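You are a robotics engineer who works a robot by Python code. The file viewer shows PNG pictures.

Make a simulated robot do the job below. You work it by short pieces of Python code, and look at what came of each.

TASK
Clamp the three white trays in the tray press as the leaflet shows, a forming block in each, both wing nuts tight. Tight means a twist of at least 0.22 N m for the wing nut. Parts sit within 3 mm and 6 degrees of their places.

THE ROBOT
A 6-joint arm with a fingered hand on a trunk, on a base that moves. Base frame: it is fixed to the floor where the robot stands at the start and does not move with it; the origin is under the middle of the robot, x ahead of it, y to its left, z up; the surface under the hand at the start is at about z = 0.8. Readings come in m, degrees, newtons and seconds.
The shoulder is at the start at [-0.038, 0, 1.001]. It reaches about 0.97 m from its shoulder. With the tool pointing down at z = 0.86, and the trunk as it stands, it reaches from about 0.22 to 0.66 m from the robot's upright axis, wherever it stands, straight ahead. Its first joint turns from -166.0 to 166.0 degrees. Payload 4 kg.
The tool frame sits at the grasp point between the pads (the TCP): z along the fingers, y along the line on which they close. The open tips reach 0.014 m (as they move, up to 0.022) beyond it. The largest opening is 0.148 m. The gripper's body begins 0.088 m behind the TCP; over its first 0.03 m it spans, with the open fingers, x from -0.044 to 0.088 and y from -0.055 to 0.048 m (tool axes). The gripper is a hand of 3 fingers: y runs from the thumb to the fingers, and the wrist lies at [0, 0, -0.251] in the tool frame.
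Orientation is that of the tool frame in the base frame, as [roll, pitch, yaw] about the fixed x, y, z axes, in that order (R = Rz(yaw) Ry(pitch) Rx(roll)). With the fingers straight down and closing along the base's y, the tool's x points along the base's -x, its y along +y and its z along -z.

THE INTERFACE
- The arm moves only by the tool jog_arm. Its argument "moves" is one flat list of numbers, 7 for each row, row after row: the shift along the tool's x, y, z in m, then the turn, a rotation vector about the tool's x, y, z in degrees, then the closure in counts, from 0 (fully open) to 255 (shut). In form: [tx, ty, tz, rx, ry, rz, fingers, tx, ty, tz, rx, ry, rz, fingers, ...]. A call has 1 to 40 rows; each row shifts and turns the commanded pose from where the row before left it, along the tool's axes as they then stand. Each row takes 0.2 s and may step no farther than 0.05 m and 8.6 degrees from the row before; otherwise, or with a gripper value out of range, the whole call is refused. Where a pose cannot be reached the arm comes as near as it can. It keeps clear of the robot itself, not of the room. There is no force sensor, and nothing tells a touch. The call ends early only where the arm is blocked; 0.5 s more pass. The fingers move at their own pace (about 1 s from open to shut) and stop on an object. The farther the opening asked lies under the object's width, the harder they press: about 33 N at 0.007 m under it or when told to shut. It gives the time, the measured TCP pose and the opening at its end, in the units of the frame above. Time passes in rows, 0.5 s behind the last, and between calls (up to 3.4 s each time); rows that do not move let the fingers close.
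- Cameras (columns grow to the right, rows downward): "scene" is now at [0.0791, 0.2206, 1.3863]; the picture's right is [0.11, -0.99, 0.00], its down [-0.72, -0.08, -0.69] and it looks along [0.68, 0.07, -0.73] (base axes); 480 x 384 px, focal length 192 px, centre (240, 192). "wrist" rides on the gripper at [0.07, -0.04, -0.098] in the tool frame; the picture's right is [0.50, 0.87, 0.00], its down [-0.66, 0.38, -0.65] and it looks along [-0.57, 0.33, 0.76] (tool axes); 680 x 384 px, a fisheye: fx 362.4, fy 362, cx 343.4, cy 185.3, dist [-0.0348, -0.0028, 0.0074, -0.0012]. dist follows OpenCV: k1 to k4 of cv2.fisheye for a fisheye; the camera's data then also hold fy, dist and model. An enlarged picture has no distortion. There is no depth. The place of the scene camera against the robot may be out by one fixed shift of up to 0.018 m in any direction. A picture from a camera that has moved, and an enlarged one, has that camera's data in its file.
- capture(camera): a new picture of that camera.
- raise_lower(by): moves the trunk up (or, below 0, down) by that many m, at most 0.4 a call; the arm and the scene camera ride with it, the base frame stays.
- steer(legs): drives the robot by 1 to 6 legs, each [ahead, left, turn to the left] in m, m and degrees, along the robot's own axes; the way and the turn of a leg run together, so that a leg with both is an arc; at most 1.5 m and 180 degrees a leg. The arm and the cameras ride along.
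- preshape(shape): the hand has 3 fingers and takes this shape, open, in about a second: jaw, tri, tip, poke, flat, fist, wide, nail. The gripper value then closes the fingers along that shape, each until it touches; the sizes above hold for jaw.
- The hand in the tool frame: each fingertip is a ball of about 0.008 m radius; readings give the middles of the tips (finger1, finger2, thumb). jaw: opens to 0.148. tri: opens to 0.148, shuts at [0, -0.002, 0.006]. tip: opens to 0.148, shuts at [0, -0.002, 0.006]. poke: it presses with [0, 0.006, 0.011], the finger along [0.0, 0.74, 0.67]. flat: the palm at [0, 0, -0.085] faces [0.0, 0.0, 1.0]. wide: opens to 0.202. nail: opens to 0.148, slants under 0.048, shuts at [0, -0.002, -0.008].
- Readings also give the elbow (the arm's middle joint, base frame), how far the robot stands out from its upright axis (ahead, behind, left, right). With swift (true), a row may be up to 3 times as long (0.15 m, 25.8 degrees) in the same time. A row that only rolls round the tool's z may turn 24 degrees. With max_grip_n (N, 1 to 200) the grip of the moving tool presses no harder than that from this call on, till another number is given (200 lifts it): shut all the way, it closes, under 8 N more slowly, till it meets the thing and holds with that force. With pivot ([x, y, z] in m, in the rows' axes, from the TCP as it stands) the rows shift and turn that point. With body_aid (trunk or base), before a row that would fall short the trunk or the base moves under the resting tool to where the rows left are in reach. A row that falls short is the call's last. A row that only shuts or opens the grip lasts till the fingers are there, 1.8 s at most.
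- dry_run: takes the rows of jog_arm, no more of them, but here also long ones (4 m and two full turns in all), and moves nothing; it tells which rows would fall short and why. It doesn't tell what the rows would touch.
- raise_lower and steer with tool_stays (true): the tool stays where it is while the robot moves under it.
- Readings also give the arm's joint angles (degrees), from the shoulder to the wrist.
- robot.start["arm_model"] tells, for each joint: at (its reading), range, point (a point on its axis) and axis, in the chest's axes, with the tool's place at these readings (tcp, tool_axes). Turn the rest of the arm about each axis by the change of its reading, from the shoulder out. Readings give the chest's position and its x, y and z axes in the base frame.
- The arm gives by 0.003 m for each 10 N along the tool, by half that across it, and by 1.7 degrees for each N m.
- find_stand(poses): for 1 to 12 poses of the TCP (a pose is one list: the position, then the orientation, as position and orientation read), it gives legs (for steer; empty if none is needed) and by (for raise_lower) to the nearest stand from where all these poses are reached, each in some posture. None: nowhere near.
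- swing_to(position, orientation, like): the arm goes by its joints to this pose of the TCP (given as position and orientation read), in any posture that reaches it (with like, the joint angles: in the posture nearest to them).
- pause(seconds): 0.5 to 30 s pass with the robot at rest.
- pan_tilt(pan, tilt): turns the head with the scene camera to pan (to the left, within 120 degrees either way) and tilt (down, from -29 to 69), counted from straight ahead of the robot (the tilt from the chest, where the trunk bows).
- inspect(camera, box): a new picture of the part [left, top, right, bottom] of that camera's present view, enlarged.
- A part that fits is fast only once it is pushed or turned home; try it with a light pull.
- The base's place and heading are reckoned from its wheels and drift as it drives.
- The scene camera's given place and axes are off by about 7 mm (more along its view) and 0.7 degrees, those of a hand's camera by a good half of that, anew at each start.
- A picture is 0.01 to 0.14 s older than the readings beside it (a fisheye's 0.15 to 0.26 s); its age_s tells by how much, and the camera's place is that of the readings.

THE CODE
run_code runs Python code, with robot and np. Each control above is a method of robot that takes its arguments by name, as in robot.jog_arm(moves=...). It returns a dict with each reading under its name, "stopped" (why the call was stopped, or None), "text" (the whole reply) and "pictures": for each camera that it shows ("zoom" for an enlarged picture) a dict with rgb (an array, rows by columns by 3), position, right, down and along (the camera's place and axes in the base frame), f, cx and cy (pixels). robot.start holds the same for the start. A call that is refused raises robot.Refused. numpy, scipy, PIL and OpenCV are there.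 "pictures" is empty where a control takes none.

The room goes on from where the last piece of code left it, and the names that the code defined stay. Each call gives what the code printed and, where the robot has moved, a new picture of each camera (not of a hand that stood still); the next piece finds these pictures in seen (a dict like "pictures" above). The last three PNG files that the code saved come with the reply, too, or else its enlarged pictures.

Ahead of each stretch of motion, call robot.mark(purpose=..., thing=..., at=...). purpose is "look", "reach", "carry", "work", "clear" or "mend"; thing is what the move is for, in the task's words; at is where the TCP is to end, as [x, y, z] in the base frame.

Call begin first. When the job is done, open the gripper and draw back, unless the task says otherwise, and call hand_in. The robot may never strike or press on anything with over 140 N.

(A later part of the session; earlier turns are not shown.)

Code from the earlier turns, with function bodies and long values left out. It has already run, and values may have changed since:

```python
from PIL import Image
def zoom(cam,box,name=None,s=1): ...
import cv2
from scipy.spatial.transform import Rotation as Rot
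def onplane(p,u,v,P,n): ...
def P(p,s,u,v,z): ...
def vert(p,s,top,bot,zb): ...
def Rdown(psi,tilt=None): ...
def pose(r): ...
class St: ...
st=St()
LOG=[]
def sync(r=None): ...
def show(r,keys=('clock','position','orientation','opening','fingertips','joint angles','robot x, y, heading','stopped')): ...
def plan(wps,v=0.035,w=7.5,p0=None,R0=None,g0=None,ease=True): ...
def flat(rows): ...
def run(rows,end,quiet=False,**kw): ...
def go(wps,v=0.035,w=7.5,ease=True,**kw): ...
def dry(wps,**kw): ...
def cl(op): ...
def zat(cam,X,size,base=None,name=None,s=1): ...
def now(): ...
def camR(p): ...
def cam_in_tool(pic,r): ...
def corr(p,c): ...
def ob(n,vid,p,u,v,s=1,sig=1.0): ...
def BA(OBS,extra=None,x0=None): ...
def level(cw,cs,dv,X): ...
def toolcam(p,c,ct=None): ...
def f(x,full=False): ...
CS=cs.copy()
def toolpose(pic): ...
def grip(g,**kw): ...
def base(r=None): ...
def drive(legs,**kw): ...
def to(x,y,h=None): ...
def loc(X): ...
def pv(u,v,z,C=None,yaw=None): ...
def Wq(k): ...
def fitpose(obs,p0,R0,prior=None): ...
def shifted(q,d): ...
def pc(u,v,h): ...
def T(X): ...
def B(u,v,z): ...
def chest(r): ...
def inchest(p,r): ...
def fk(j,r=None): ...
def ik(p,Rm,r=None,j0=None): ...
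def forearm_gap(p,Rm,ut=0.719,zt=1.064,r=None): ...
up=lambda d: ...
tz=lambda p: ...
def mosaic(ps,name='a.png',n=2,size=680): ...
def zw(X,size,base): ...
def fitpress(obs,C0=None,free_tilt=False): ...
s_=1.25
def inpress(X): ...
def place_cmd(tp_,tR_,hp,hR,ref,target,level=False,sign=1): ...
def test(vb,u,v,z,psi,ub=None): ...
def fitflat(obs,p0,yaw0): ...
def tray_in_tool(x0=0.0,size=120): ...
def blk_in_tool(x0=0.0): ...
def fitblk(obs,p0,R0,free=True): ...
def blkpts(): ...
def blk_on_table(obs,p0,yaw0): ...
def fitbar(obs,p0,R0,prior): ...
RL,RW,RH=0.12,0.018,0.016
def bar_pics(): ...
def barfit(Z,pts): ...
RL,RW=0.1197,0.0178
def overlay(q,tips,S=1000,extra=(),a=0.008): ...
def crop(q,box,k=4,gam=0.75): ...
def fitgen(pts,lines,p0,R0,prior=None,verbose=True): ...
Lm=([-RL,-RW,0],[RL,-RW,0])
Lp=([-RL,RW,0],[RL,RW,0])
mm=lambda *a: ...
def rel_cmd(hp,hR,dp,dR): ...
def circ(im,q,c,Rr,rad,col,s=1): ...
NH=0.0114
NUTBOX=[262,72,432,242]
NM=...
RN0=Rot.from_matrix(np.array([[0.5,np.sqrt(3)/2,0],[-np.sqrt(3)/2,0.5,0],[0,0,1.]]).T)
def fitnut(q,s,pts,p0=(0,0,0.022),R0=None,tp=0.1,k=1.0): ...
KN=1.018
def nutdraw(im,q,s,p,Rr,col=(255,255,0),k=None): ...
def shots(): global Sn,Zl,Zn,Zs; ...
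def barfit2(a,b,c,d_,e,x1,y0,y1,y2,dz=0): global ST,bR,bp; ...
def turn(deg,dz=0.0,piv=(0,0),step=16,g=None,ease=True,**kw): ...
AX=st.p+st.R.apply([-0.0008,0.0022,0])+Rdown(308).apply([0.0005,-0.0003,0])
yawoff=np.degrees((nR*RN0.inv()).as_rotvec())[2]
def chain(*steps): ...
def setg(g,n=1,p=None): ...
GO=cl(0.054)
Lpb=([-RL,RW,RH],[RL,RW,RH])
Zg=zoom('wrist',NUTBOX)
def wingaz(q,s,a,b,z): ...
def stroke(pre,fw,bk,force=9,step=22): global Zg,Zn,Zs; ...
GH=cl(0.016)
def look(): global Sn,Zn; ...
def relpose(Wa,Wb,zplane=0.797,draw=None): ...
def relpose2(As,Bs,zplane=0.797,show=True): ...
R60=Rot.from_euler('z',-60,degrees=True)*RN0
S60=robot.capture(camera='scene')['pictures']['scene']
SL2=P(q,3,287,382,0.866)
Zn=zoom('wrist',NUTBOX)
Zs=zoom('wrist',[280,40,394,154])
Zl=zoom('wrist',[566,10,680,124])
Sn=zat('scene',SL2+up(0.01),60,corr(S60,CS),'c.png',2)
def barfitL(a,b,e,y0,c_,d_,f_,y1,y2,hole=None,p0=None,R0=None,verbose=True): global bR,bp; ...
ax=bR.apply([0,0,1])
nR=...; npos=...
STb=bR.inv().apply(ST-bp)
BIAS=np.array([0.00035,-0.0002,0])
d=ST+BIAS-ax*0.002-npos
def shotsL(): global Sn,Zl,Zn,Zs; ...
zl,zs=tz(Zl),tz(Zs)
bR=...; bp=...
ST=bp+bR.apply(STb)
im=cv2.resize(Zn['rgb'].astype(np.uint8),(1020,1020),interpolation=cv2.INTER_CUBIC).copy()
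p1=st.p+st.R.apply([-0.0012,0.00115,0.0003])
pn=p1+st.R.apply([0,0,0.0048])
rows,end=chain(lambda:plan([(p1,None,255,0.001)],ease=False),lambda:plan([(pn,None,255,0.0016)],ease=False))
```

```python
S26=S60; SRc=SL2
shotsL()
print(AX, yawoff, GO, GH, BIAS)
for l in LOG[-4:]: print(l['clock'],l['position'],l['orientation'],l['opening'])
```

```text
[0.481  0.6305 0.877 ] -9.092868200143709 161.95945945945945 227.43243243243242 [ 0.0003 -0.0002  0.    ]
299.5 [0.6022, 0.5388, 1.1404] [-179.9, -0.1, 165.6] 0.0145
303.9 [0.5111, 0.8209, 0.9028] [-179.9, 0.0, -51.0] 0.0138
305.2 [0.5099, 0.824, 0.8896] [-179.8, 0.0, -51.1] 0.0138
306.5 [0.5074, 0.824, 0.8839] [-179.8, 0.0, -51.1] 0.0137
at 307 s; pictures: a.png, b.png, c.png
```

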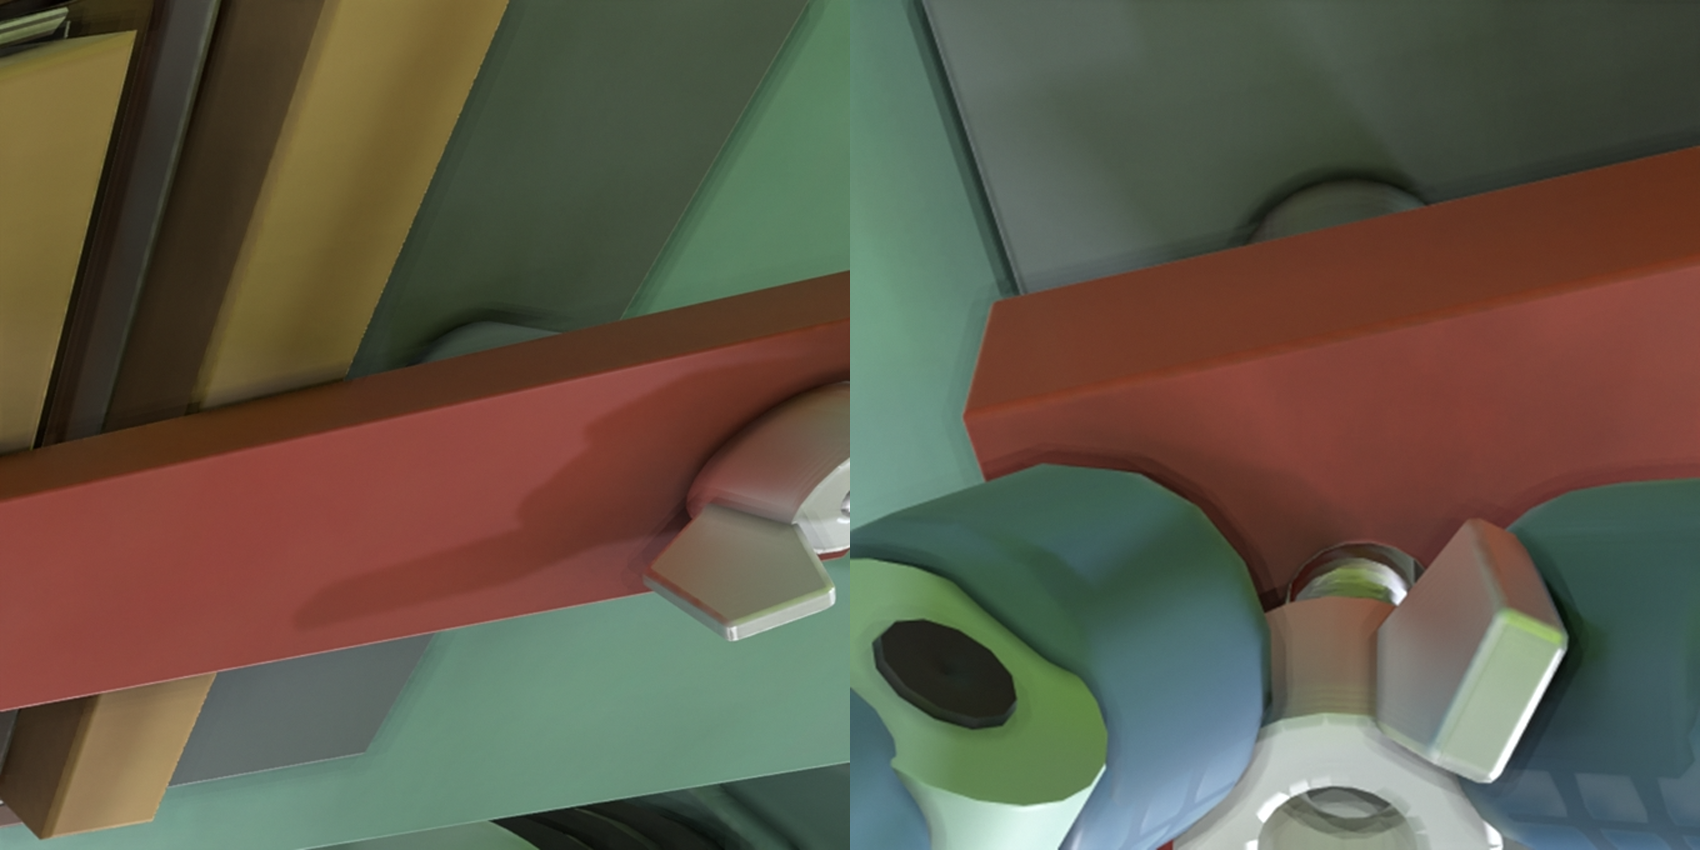

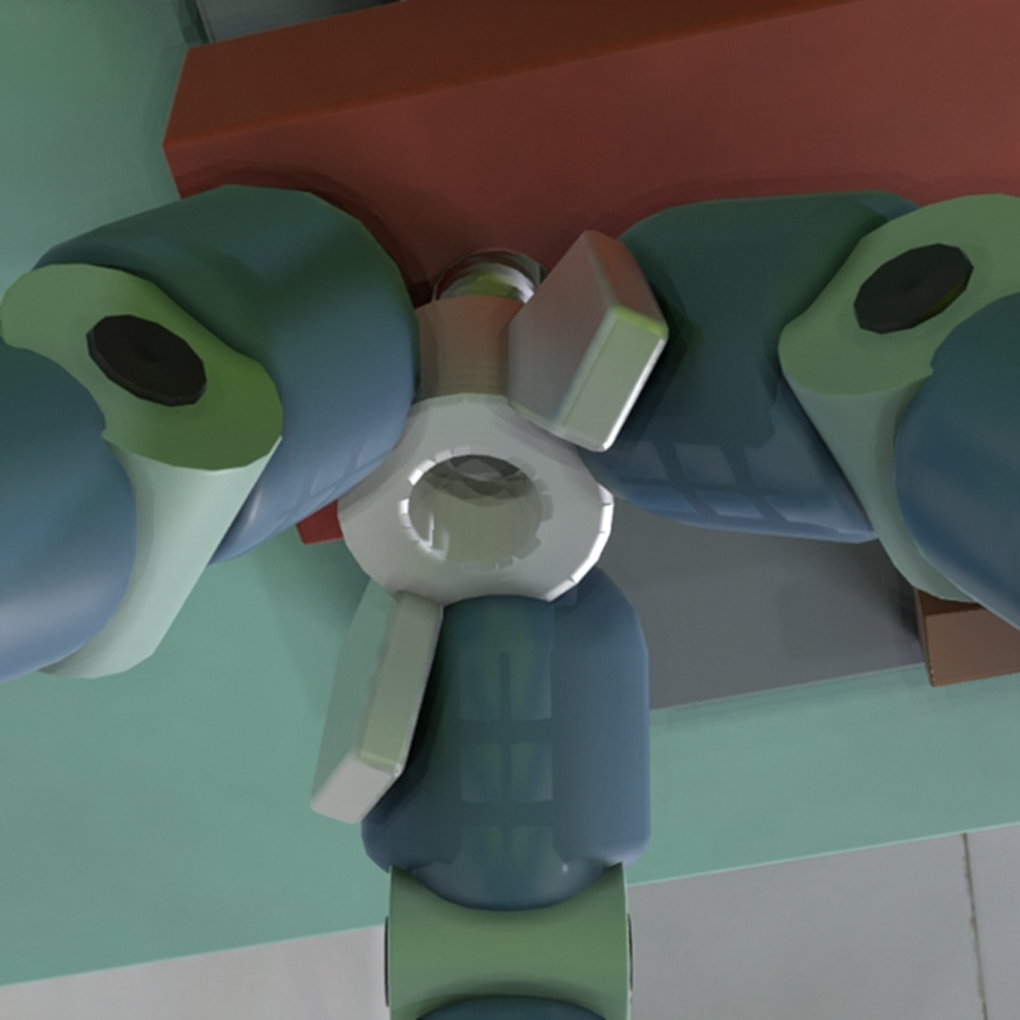

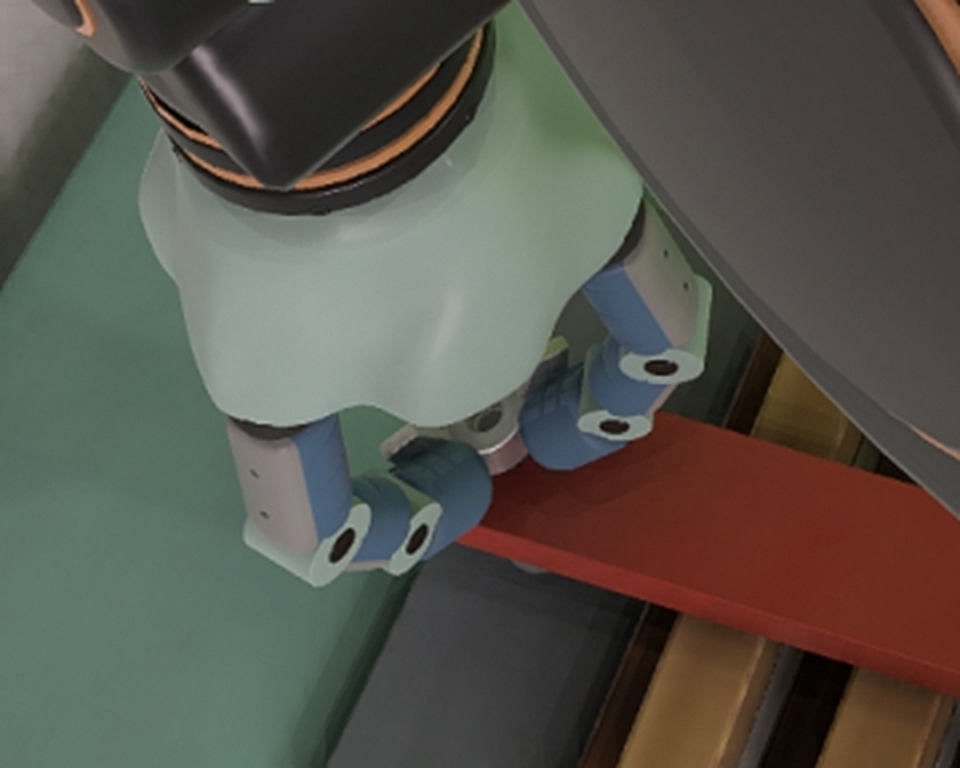

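```python
tgt=st.p+up(-0.0078)
robot.mark(purpose='carry',thing='wing nut',at=[float(x) for x in tgt])
rows,end=chain(setg(255,3,tgt))
r=run(rows,end,max_grip_n=5)
Zn=zoom('wrist',NUTBOX);Zs=zoom('wrist',[290,90,404,204]);mosaic([Zn],'a.png',n=1,size=1020);mosaic([Zs],'b.png',n=1,size=1020)
```

```text
{'clock': 307.4, 'position': [0.5085, 0.8232, 0.8775], 'orientation': [-179.7, -0.1, -50.9], 'opening': 0.0137, 'fingertips': [[0.0111, 0.0076, 0.0057], [-0.0128, 0.0078, 0.0054], [-0.0004, -0.0148, 0.0054]], 'joint angles': [-51.9, 47.1, 0.0, 93.8, -5.2, 36.5, -162.1], 'robot x, y, heading': [0.1863, 0.389, 0.8], 'stopped': None}
  err mm [ 0.6 -0.3  0.9] deg [ 0.11 -0.3   0.1 ]
at 307 s; pictures: scene, wrist, a.png, b.png
```

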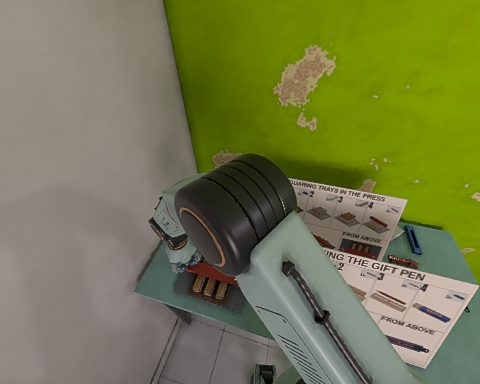

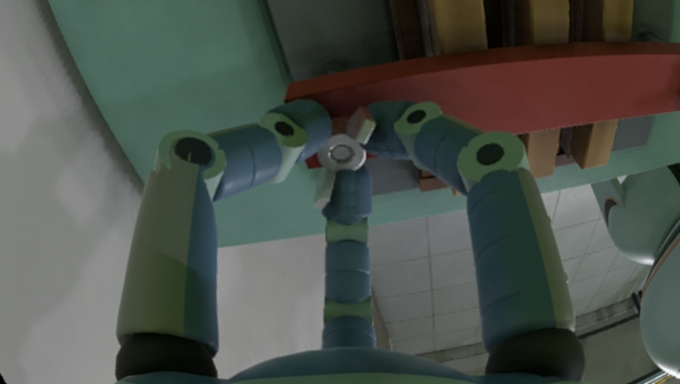

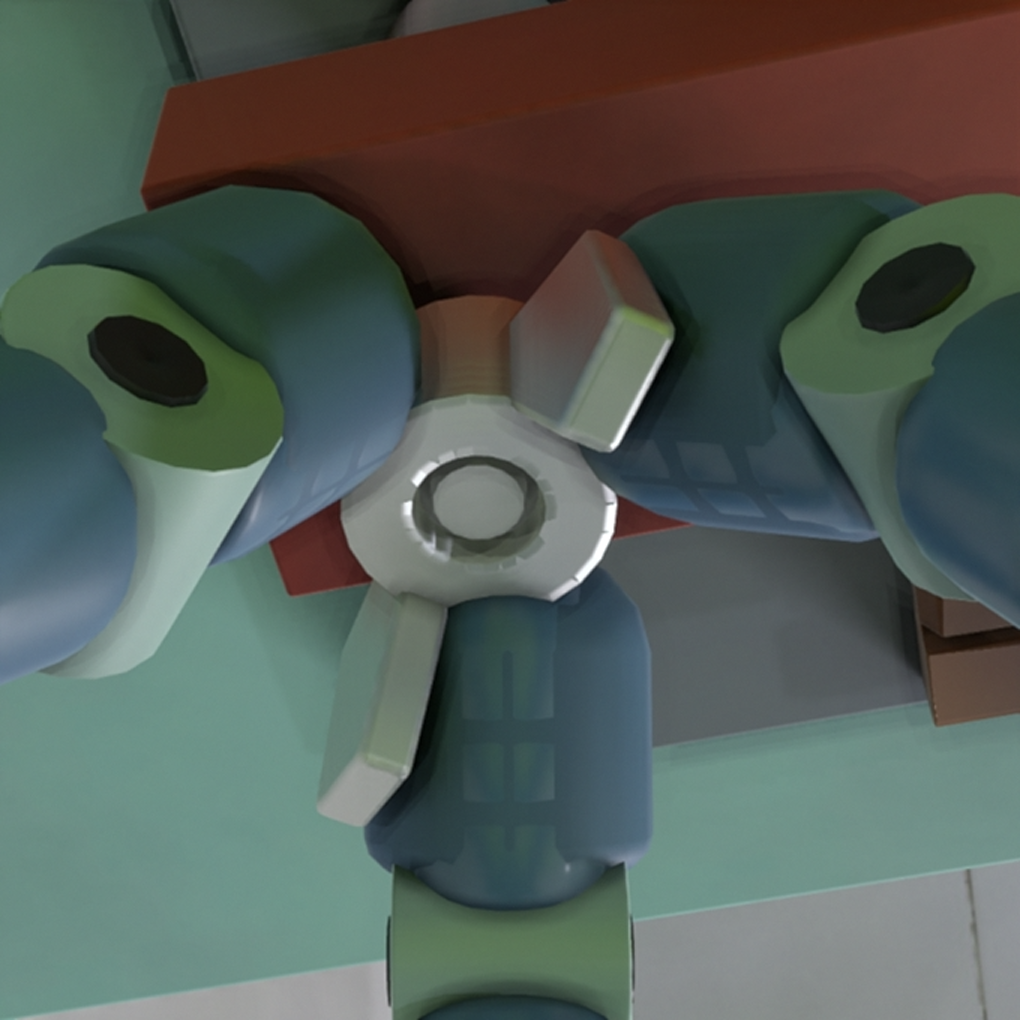

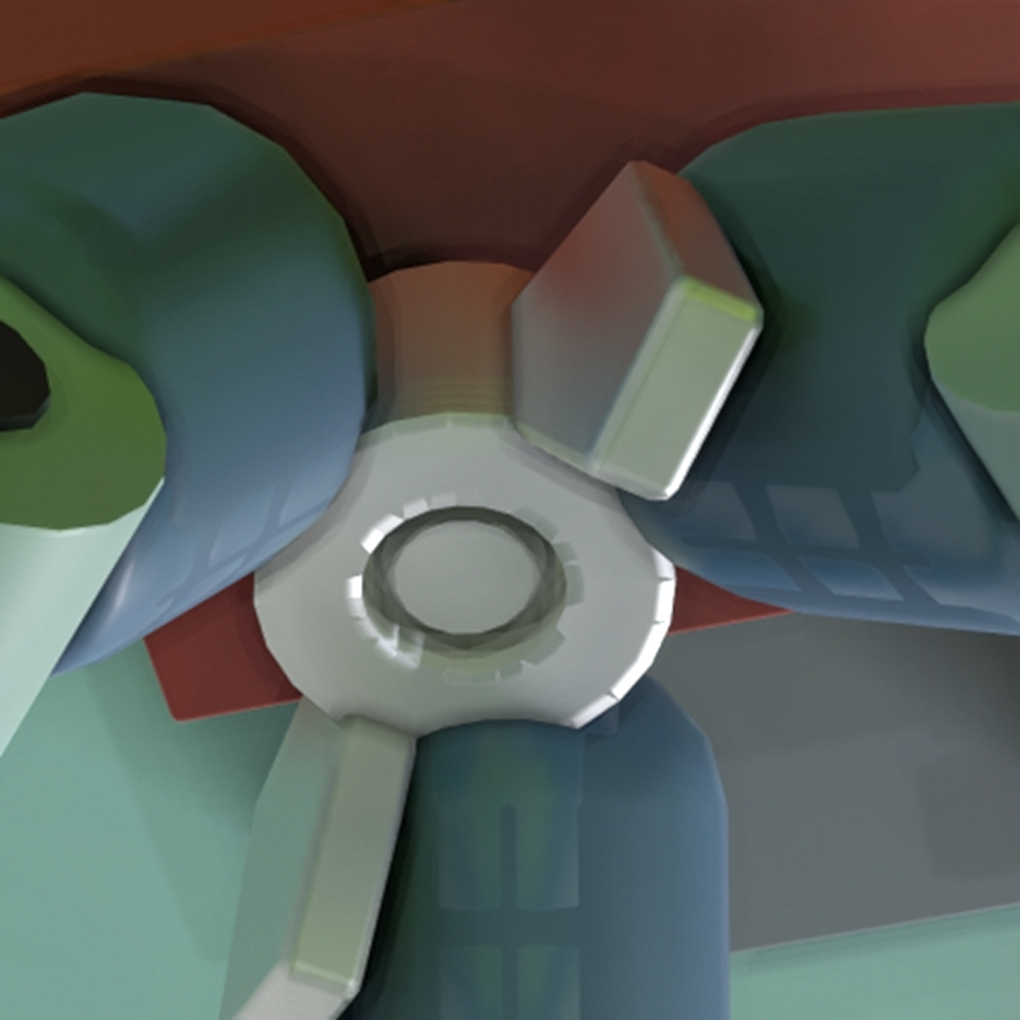

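```python
robot.mark(purpose='work',thing='wing nut',at=[float(x) for x in st.p])
rows,end=turn(322,dz=0.0011,piv=(-0.0025,-0.001),step=17)
r=run(rows,end,swift=True)
Zn=zoom('wrist',NUTBOX);Zs=zoom('wrist',[290,90,404,204]);mosaic([Zn],'a.png',n=1,size=1020);mosaic([Zs],'b.png',n=1,size=1020)
print(st.p)
```

```text
{'clock': 311.7, 'position': [0.5114, 0.8246, 0.8764], 'orientation': [-179.8, -0.3, -12.9], 'opening': 0.0132, 'fingertips': [[0.0111, 0.0076, 0.0057], [-0.0131, 0.009, 0.0057], [0.0006, -0.0136, 0.0059]], 'joint angles': [-51.9, 47.5, 0.0, 93.3, -5.3, 36.6, 159.7], 'robot x, y, heading': [0.1862, 0.389, 0.8], 'stopped': None}
  err mm [2.1 0.1 0.9] deg [ 0.13 -0.34  0.1 ] 
[0.5093 0.8245 0.8755]
at 312 s; pictures: scene, wrist, a.png, b.png
```

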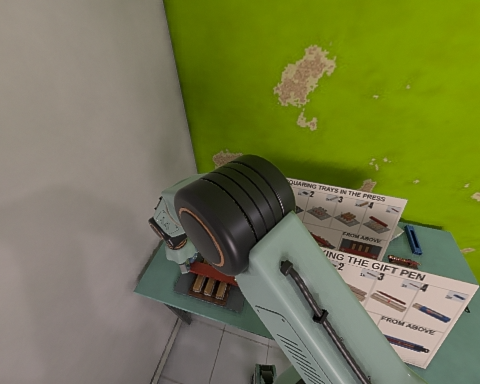

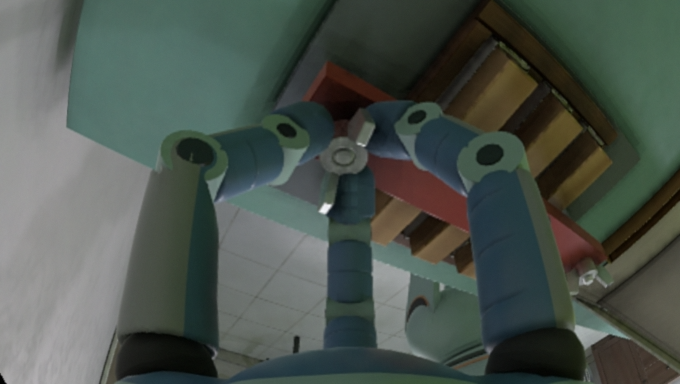

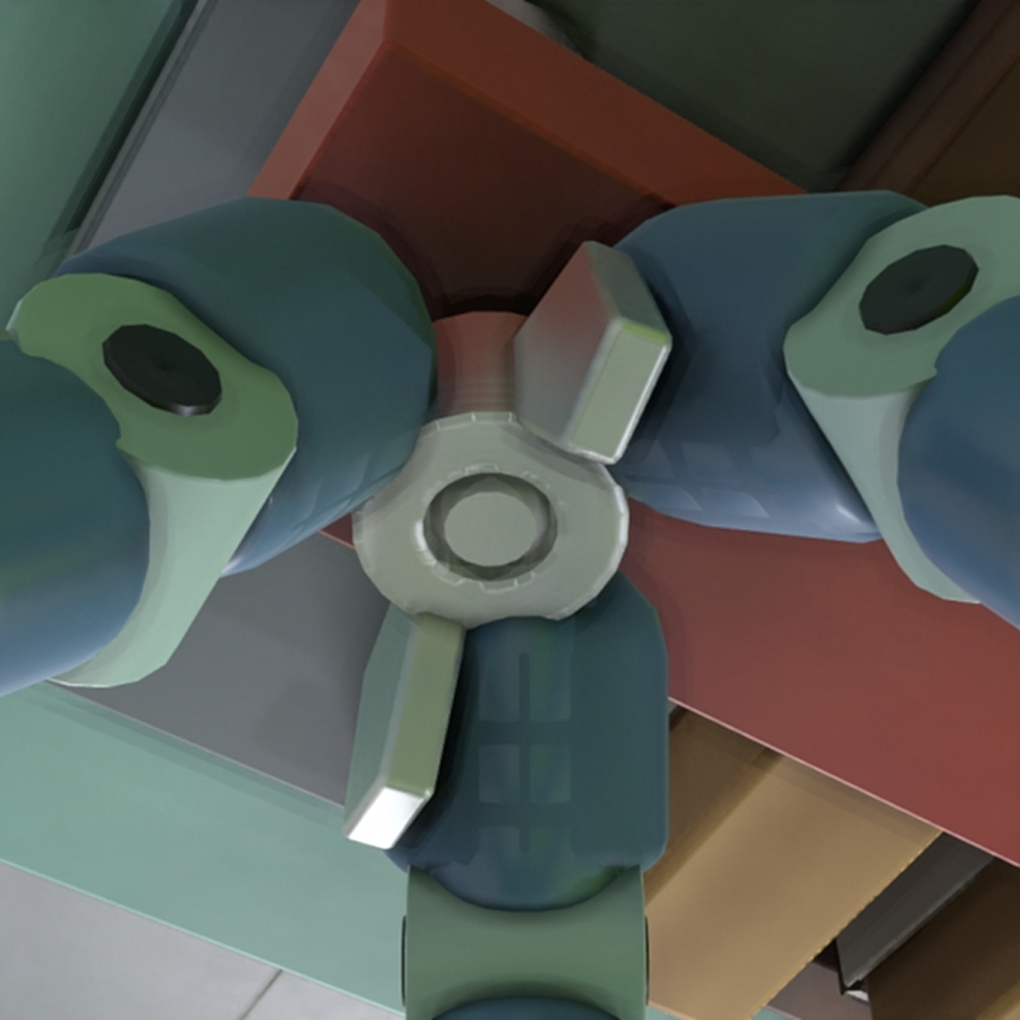

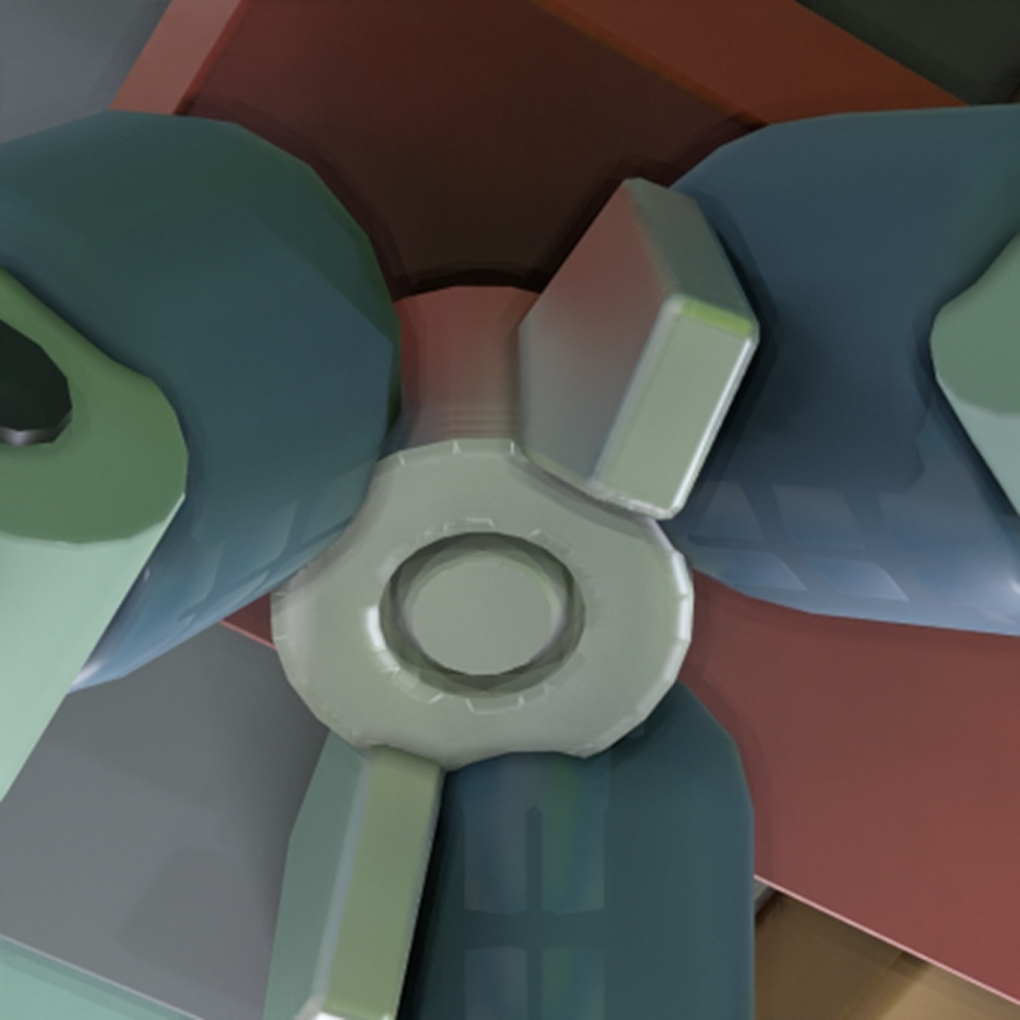

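```python
print(NM,KN,NH)
q=tz(Zs);s=1020/Zs['rgb'].shape[1]
for z in (0.005,0.006,0.007,0.008): print(z,P(q,s,482,612,z)*1e3, np.linalg.norm(P(q,s,272,612,z)-P(q,s,693,612,z))*1e3)
qn=tz(Zn);sn=1020/Zn['rgb'].shape[1]
for z in (-0.004,-0.002,0.0): print(z,wingaz(qn,sn,(620,390),(408,705),z))
p,Rm=pose(st.last)
print(p+Rm.apply(P(q,s,482,612,0.007)))
```

```text
{'c': (0, 0, 11.4), 'otL': (-21.3, -1.7, 20.3), 'itL': (-13.85, -1.7, 22), 'olL': (-18.45, -1.7, 6.95), 'itLf': (-13.85, 1.7, 22), 'otR': (21.3, -1.7, 20.3), 'itR': (13.85, -1.7, 22), 'olR': (18.45, -1.7, 6.95), 'itRf': (13.85, 1.7, 22), 'otLf': (-21.3, 1.7, 20.3), 'otRf': (21.3, 1.7, 20.3), 'bn': (0, -8.8, 0), 'tn': (0, -8.8, 11.4)} 1.018 0.0114
0.005 [-1.063  -0.8923  5.    ] 17.481744149518917
0.006 [-1.699  -0.5209  6.    ] 17.648207750690602
0.007 [-2.335  -0.1494  7.    ] 17.814671351862284
0.008 [-2.9711  0.2221  8.    ] 17.981134953033962
-0.004 178.1533028904113
-0.002 178.1533028904113
0.0 178.1533028904113
[0.5092 0.8253 0.8694]
at 312 s; pictures: none, as the robot has not moved
```

```python
AX=np.array([0.5080,0.8255,0.8760])
robot.mark(purpose='reach',thing='wing nut',at=[float(x) for x in AX])
rows,end=chain(setg(GO,2,AX),lambda:turn(-302,step=24))
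r=run(rows,end)
Zn=zoom('wrist',NUTBOX);Zs=zoom('wrist',[290,90,404,204]);mosaic([Zn],'a.png',n=1,size=1020);mosaic([Zs],'b.png',n=1,size=1020)
```

```text
{'clock': 316.1, 'position': [0.5094, 0.8246, 0.8754], 'orientation': [179.8, 0.0, -70.9], 'opening': 0.0549, 'fingertips': [[0.0306, 0.0186, 0.0051], [-0.0312, 0.0172, 0.0056], [-0.0005, -0.0361, 0.0062]], 'joint angles': [-51.9, 47.8, 0.0, 93.0, -5.0, 37.1, -142.4], 'robot x, y, heading': [0.1862, 0.389, 0.8], 'stopped': None}
  err mm [ 1.4 -0.9 -0.6] deg [-0.07  0.19  0.1 ]
at 316 s; pictures: scene, wrist, a.png, b.png
```

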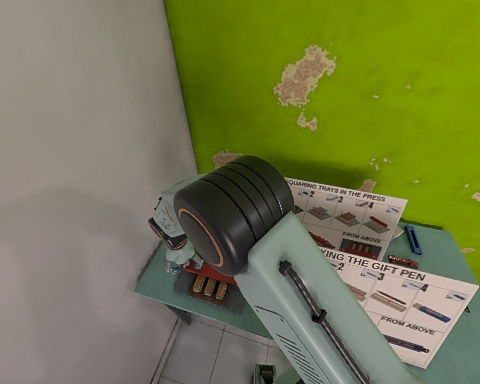

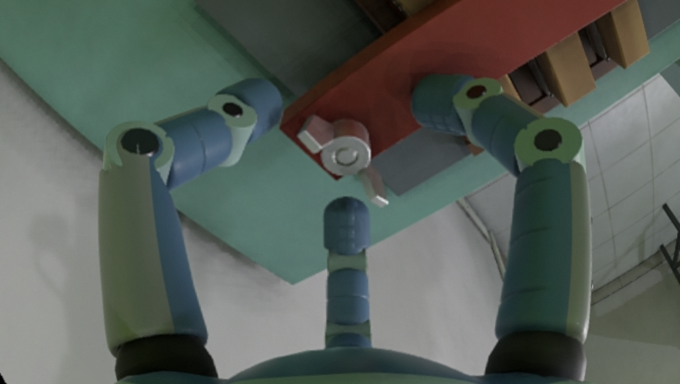

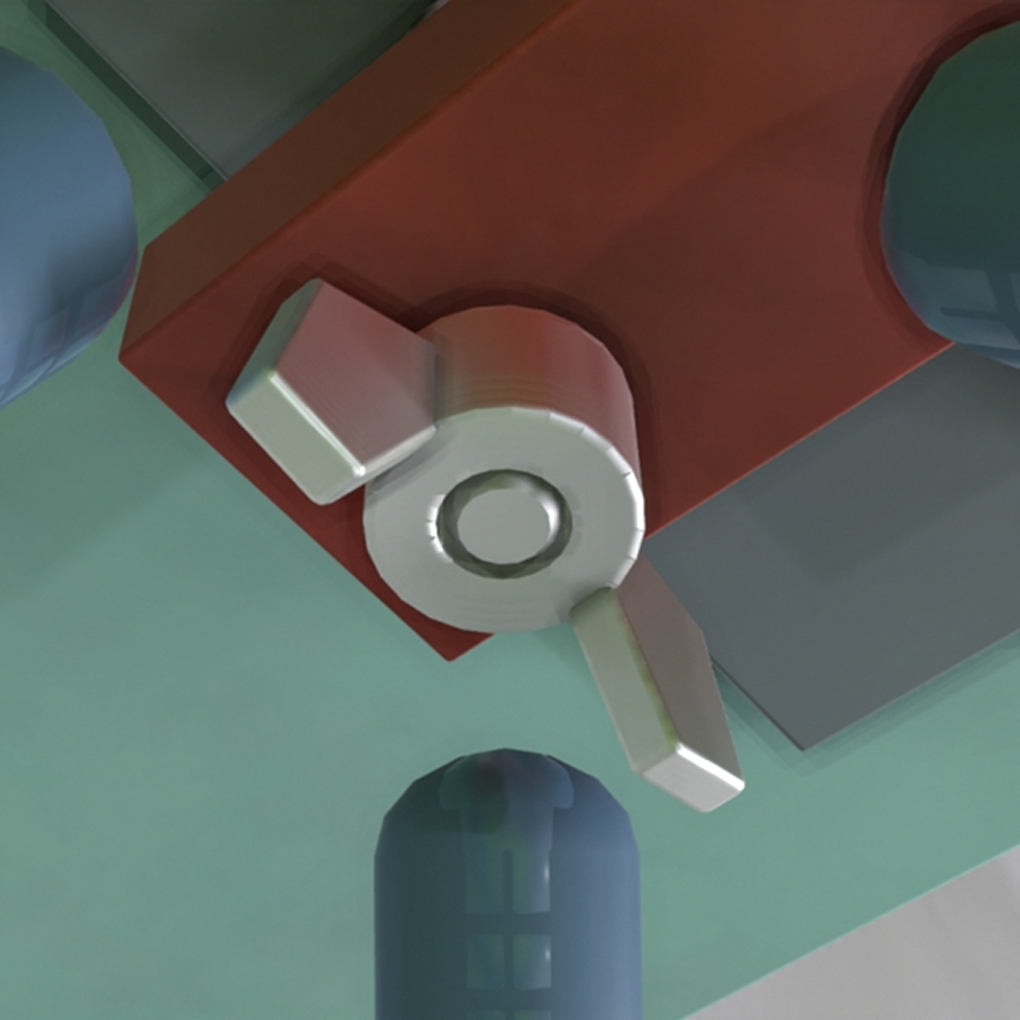

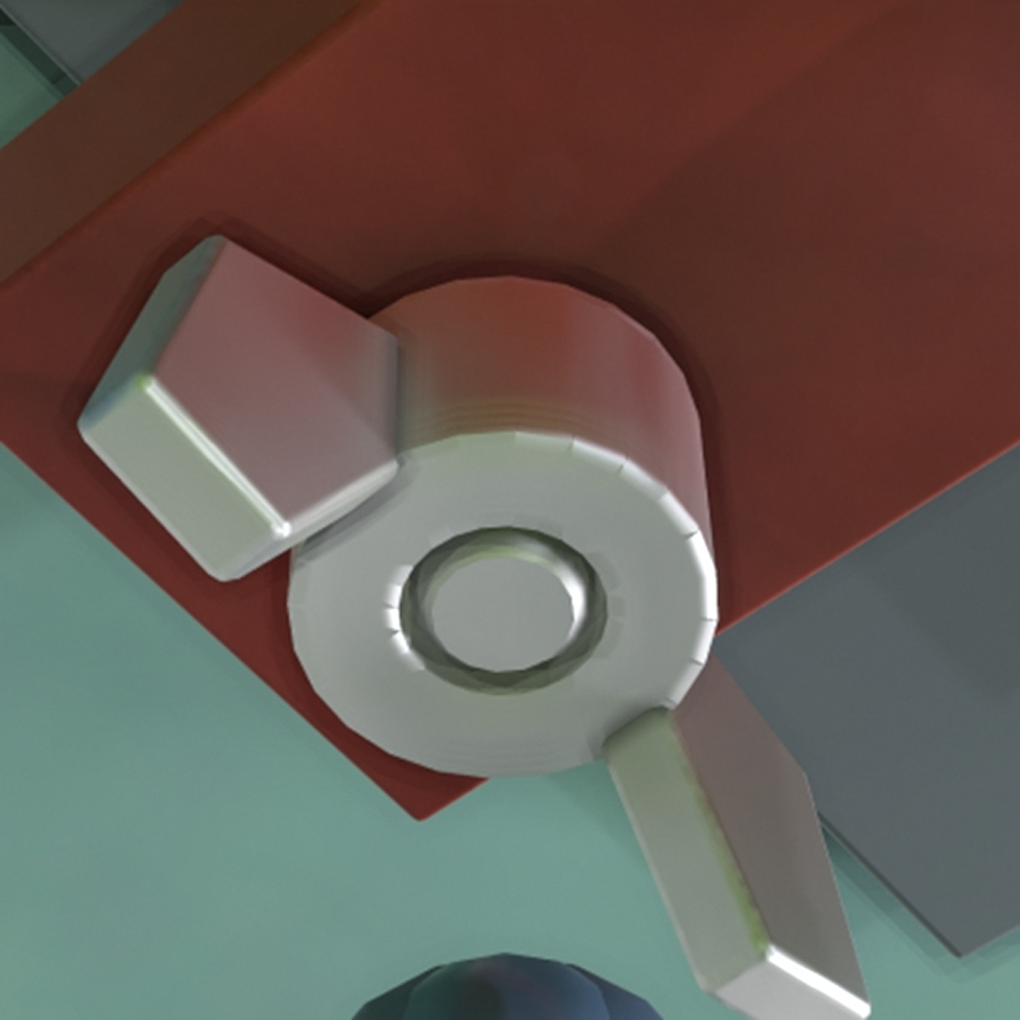

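```python
q=tz(Zs);s=1020/Zs['rgb'].shape[1]
for z in (0.005,0.006,0.007): print(z,P(q,s,503,609,z)*1e3, np.linalg.norm(P(q,s,288,609,z)-P(q,s,718,609,z))*1e3)
qn=tz(Zn);sn=1020/Zn['rgb'].shape[1]
print(wingaz(qn,sn,(295,435),(628,688),-0.004))
R120=Rot.from_euler('z',-60,degrees=True)*R60
print(R60.as_matrix().round(2),RN0.as_matrix().round(2))
p,Rm=pose(st.last)
print(p+Rm.apply(P(q,s,503,609,0.006)))
```

```text
0.005 [-0.4982 -0.2119  5.    ] 17.84278293085101
0.006 [-1.1289  0.1661  6.    ] 18.012684393553503
0.007 [-1.7595  0.544   7.    ] 18.182585856256
104.15906401284045
[[ 1. -0.  0.]
 [ 0.  1.  0.]
 [ 0.  0.  1.]] [[ 0.5  -0.87  0.  ]
 [ 0.87  0.5   0.  ]
 [ 0.    0.    1.  ]]
[0.5089 0.8256 0.8694]
at 316 s; pictures: none, as the robot has not moved
```

```python
def stroke(pre,fw,bk,force=9,step=22):
    global Zg,Zn,Zs
    robot.mark(purpose='work',thing='wing nut',at=[float(x) for x in st.p])
    steps=([lambda:turn(pre,step=16,ease=False)] if pre else [])+[setg(255,1),lambda:turn(fw,step=step)]
    rows,end=chain(*steps)
    r=run(rows,end,max_grip_n=force)
    Zg=zoom('wrist',NUTBOX)
    if bk:
        robot.mark(purpose='reach',thing='wing nut',at=[float(x) for x in st.p])
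        rows,end=chain(lambda:turn(-1.5,step=0.5,g=GO,ease=False),lambda:turn(-bk+1.5,step=24))
        r=run(rows,end)
    Zn=zoom('wrist',NUTBOX);Zs=zoom('wrist',[290,90,404,204]);mosaic([Zg,Zn],'a.png',size=850);mosaic([Zs],'b.png',n=1,size=1020)
stroke(-16,322,305)
```

```text
{'clock': 321.3, 'position': [0.5103, 0.8263, 0.8746], 'orientation': [-179.8, 0.1, -17.3], 'opening': 0.0164, 'fingertips': [[0.0135, 0.0047, 0.0048], [-0.0155, 0.0083, 0.0037], [0.0004, -0.0129, 0.0055]], 'joint angles': [-52.0, 47.9, 0.0, 93.0, -4.9, 36.7, 164.0], 'robot x, y, heading': [0.1863, 0.389, 0.8], 'stopped': None}
  err mm [ 2.3  0.8 -1.4] deg [ 0.22  0.04 -0.3 ] 
{'clock': 325.1, 'position': [0.5089, 0.8248, 0.8756], 'orientation': [179.8, 0.0, -71.8], 'opening': 0.055, 'fingertips': [[0.0305, 0.0171, 0.0059], [-0.0295, 0.0165, 0.0065], [0.0007, -0.0352, 0.0052]], 'joint angles': [-51.9, 47.8, 0.0, 92.9, -4.9, 37.1, -141.6], 'robot x, y, heading': [0.1862, 0.389, 0.8], 'stopped': None}
  err mm [ 0.9 -0.7 -0.4] deg [-0.06  0.19  0.2 ]
at 325 s; pictures: scene, wrist, a.png, b.png
```

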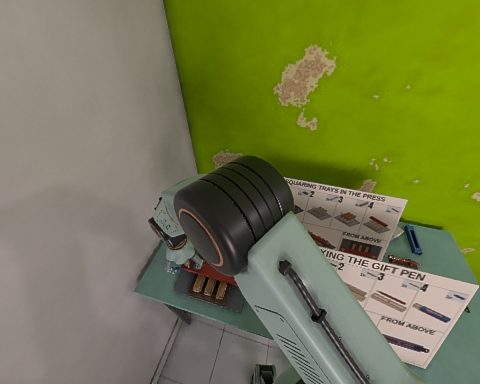

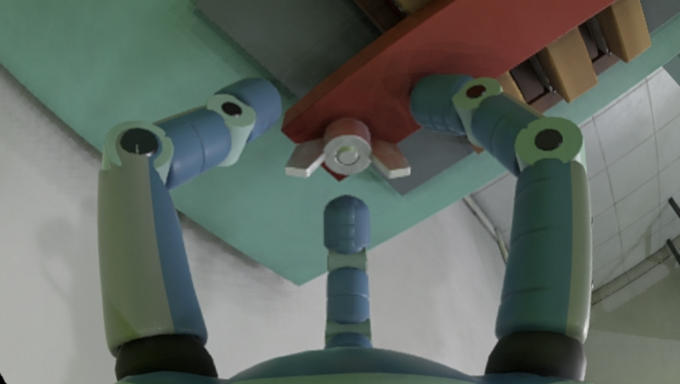

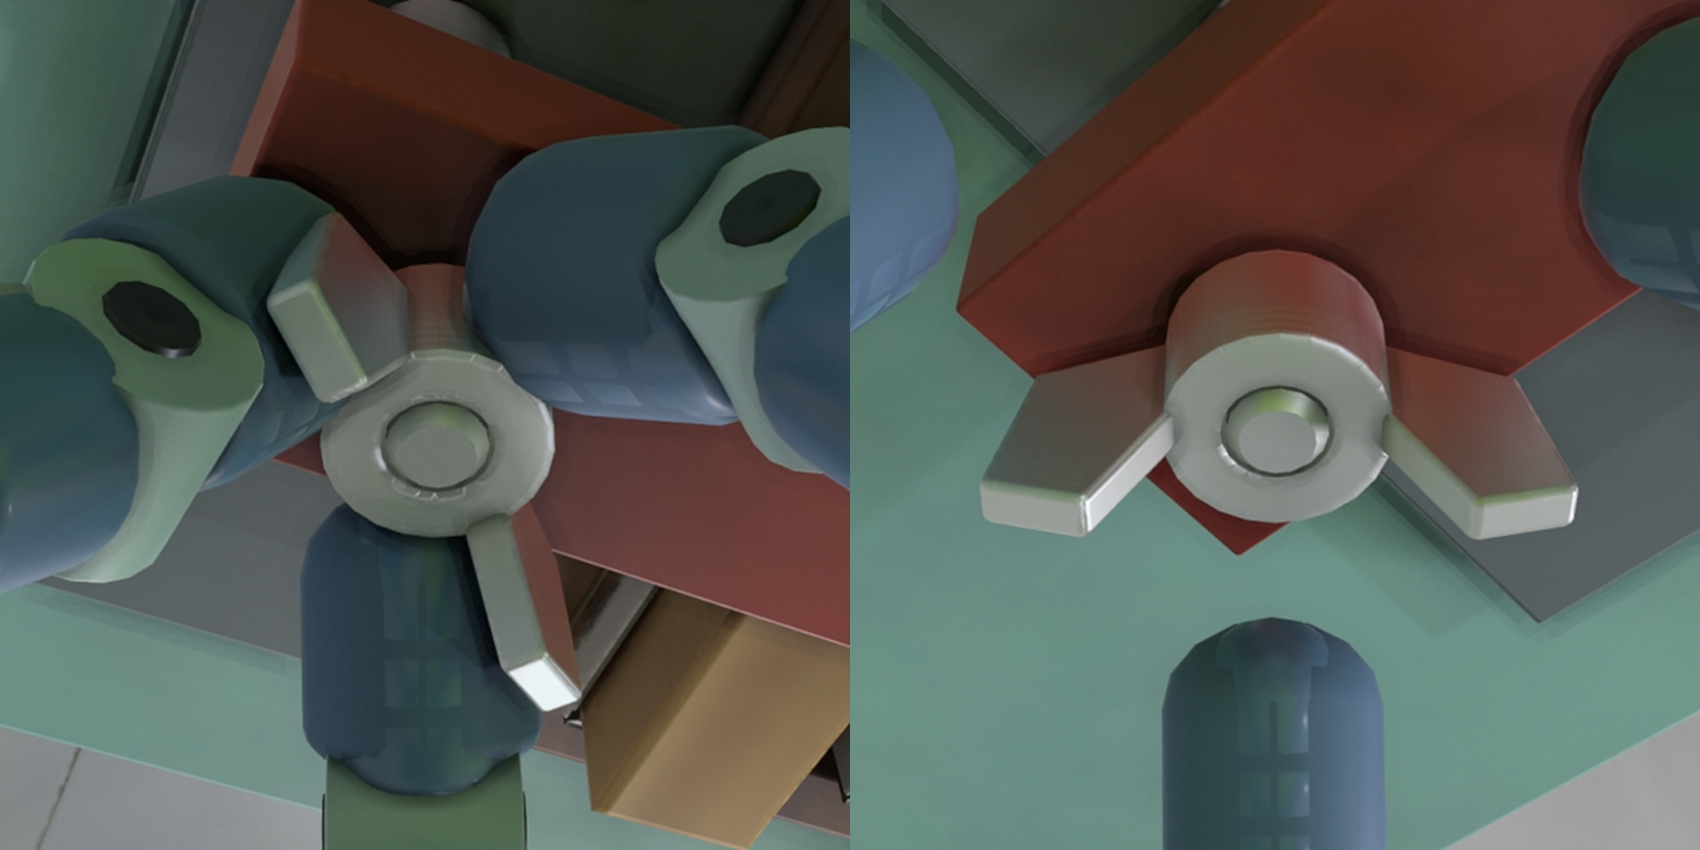

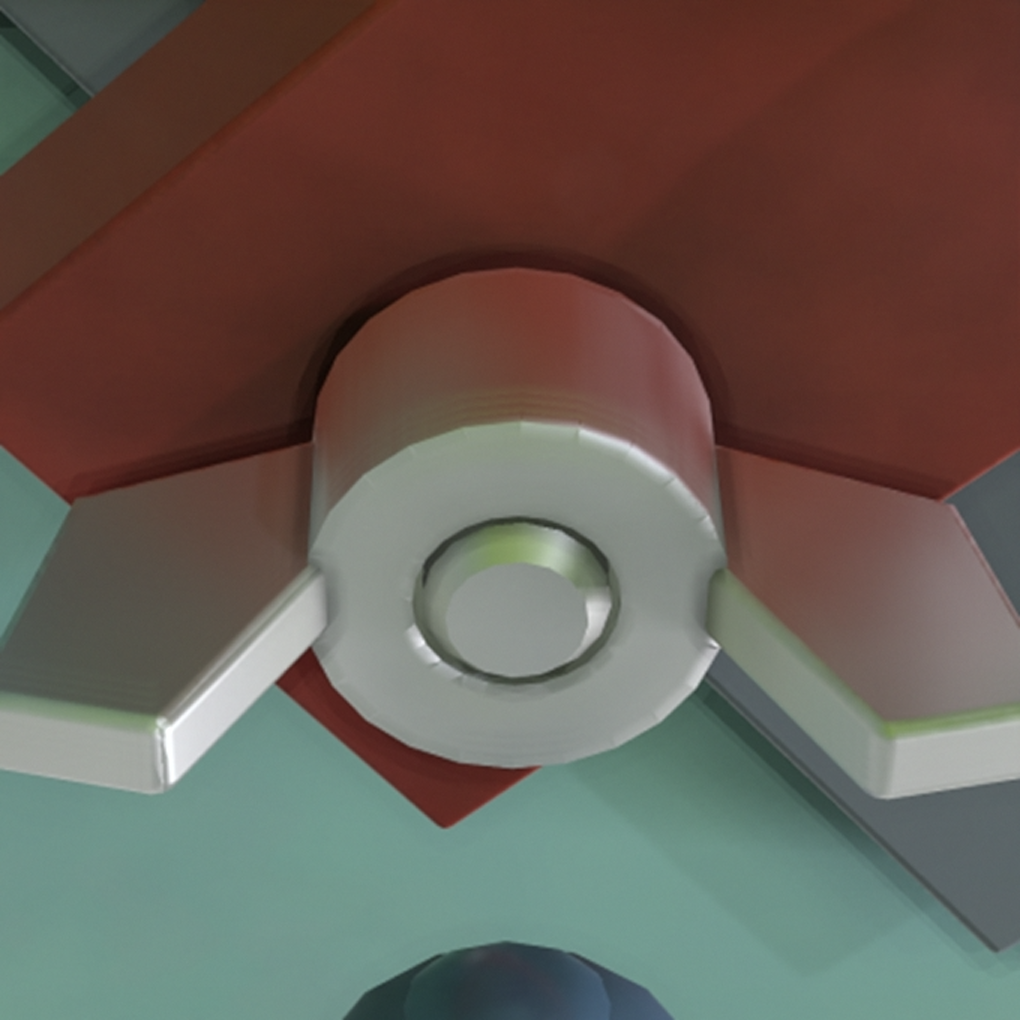

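```python
stroke(0,306,305)
```

```text
{'clock': 330.2, 'position': [0.5073, 0.8243, 0.8737], 'orientation': [179.9, 0.2, -18.2], 'opening': 0.019, 'fingertips': [[0.0133, 0.0034, 0.0051], [-0.0106, 0.0079, 0.0058], [-0.0004, -0.016, 0.0038]], 'joint angles': [-51.8, 47.8, 0.0, 93.2, -4.8, 36.8, 164.5], 'robot x, y, heading': [0.1862, 0.389, 0.8], 'stopped': None}
  err mm [-0.7 -1.2 -2.3] deg [-0.03  0.22 -0.2 ] 
{'clock': 334.1, 'position': [0.5087, 0.8258, 0.8728], 'orientation': [-179.9, 0.0, -72.7], 'opening': 0.0534, 'fingertips': [[0.0298, 0.0166, 0.0056], [-0.0303, 0.0173, 0.0057], [0.0002, -0.035, 0.0056]], 'joint angles': [-52.0, 47.8, 0.0, 93.0, -5.2, 36.8, -140.3], 'robot x, y, heading': [0.1862, 0.389, 0.8], 'stopped': None}
  err mm [ 0.7  0.3 -3.2] deg [ 0.03 -0.1   0.3 ]
at 334 s; pictures: scene, wrist, a.png, b.png
```

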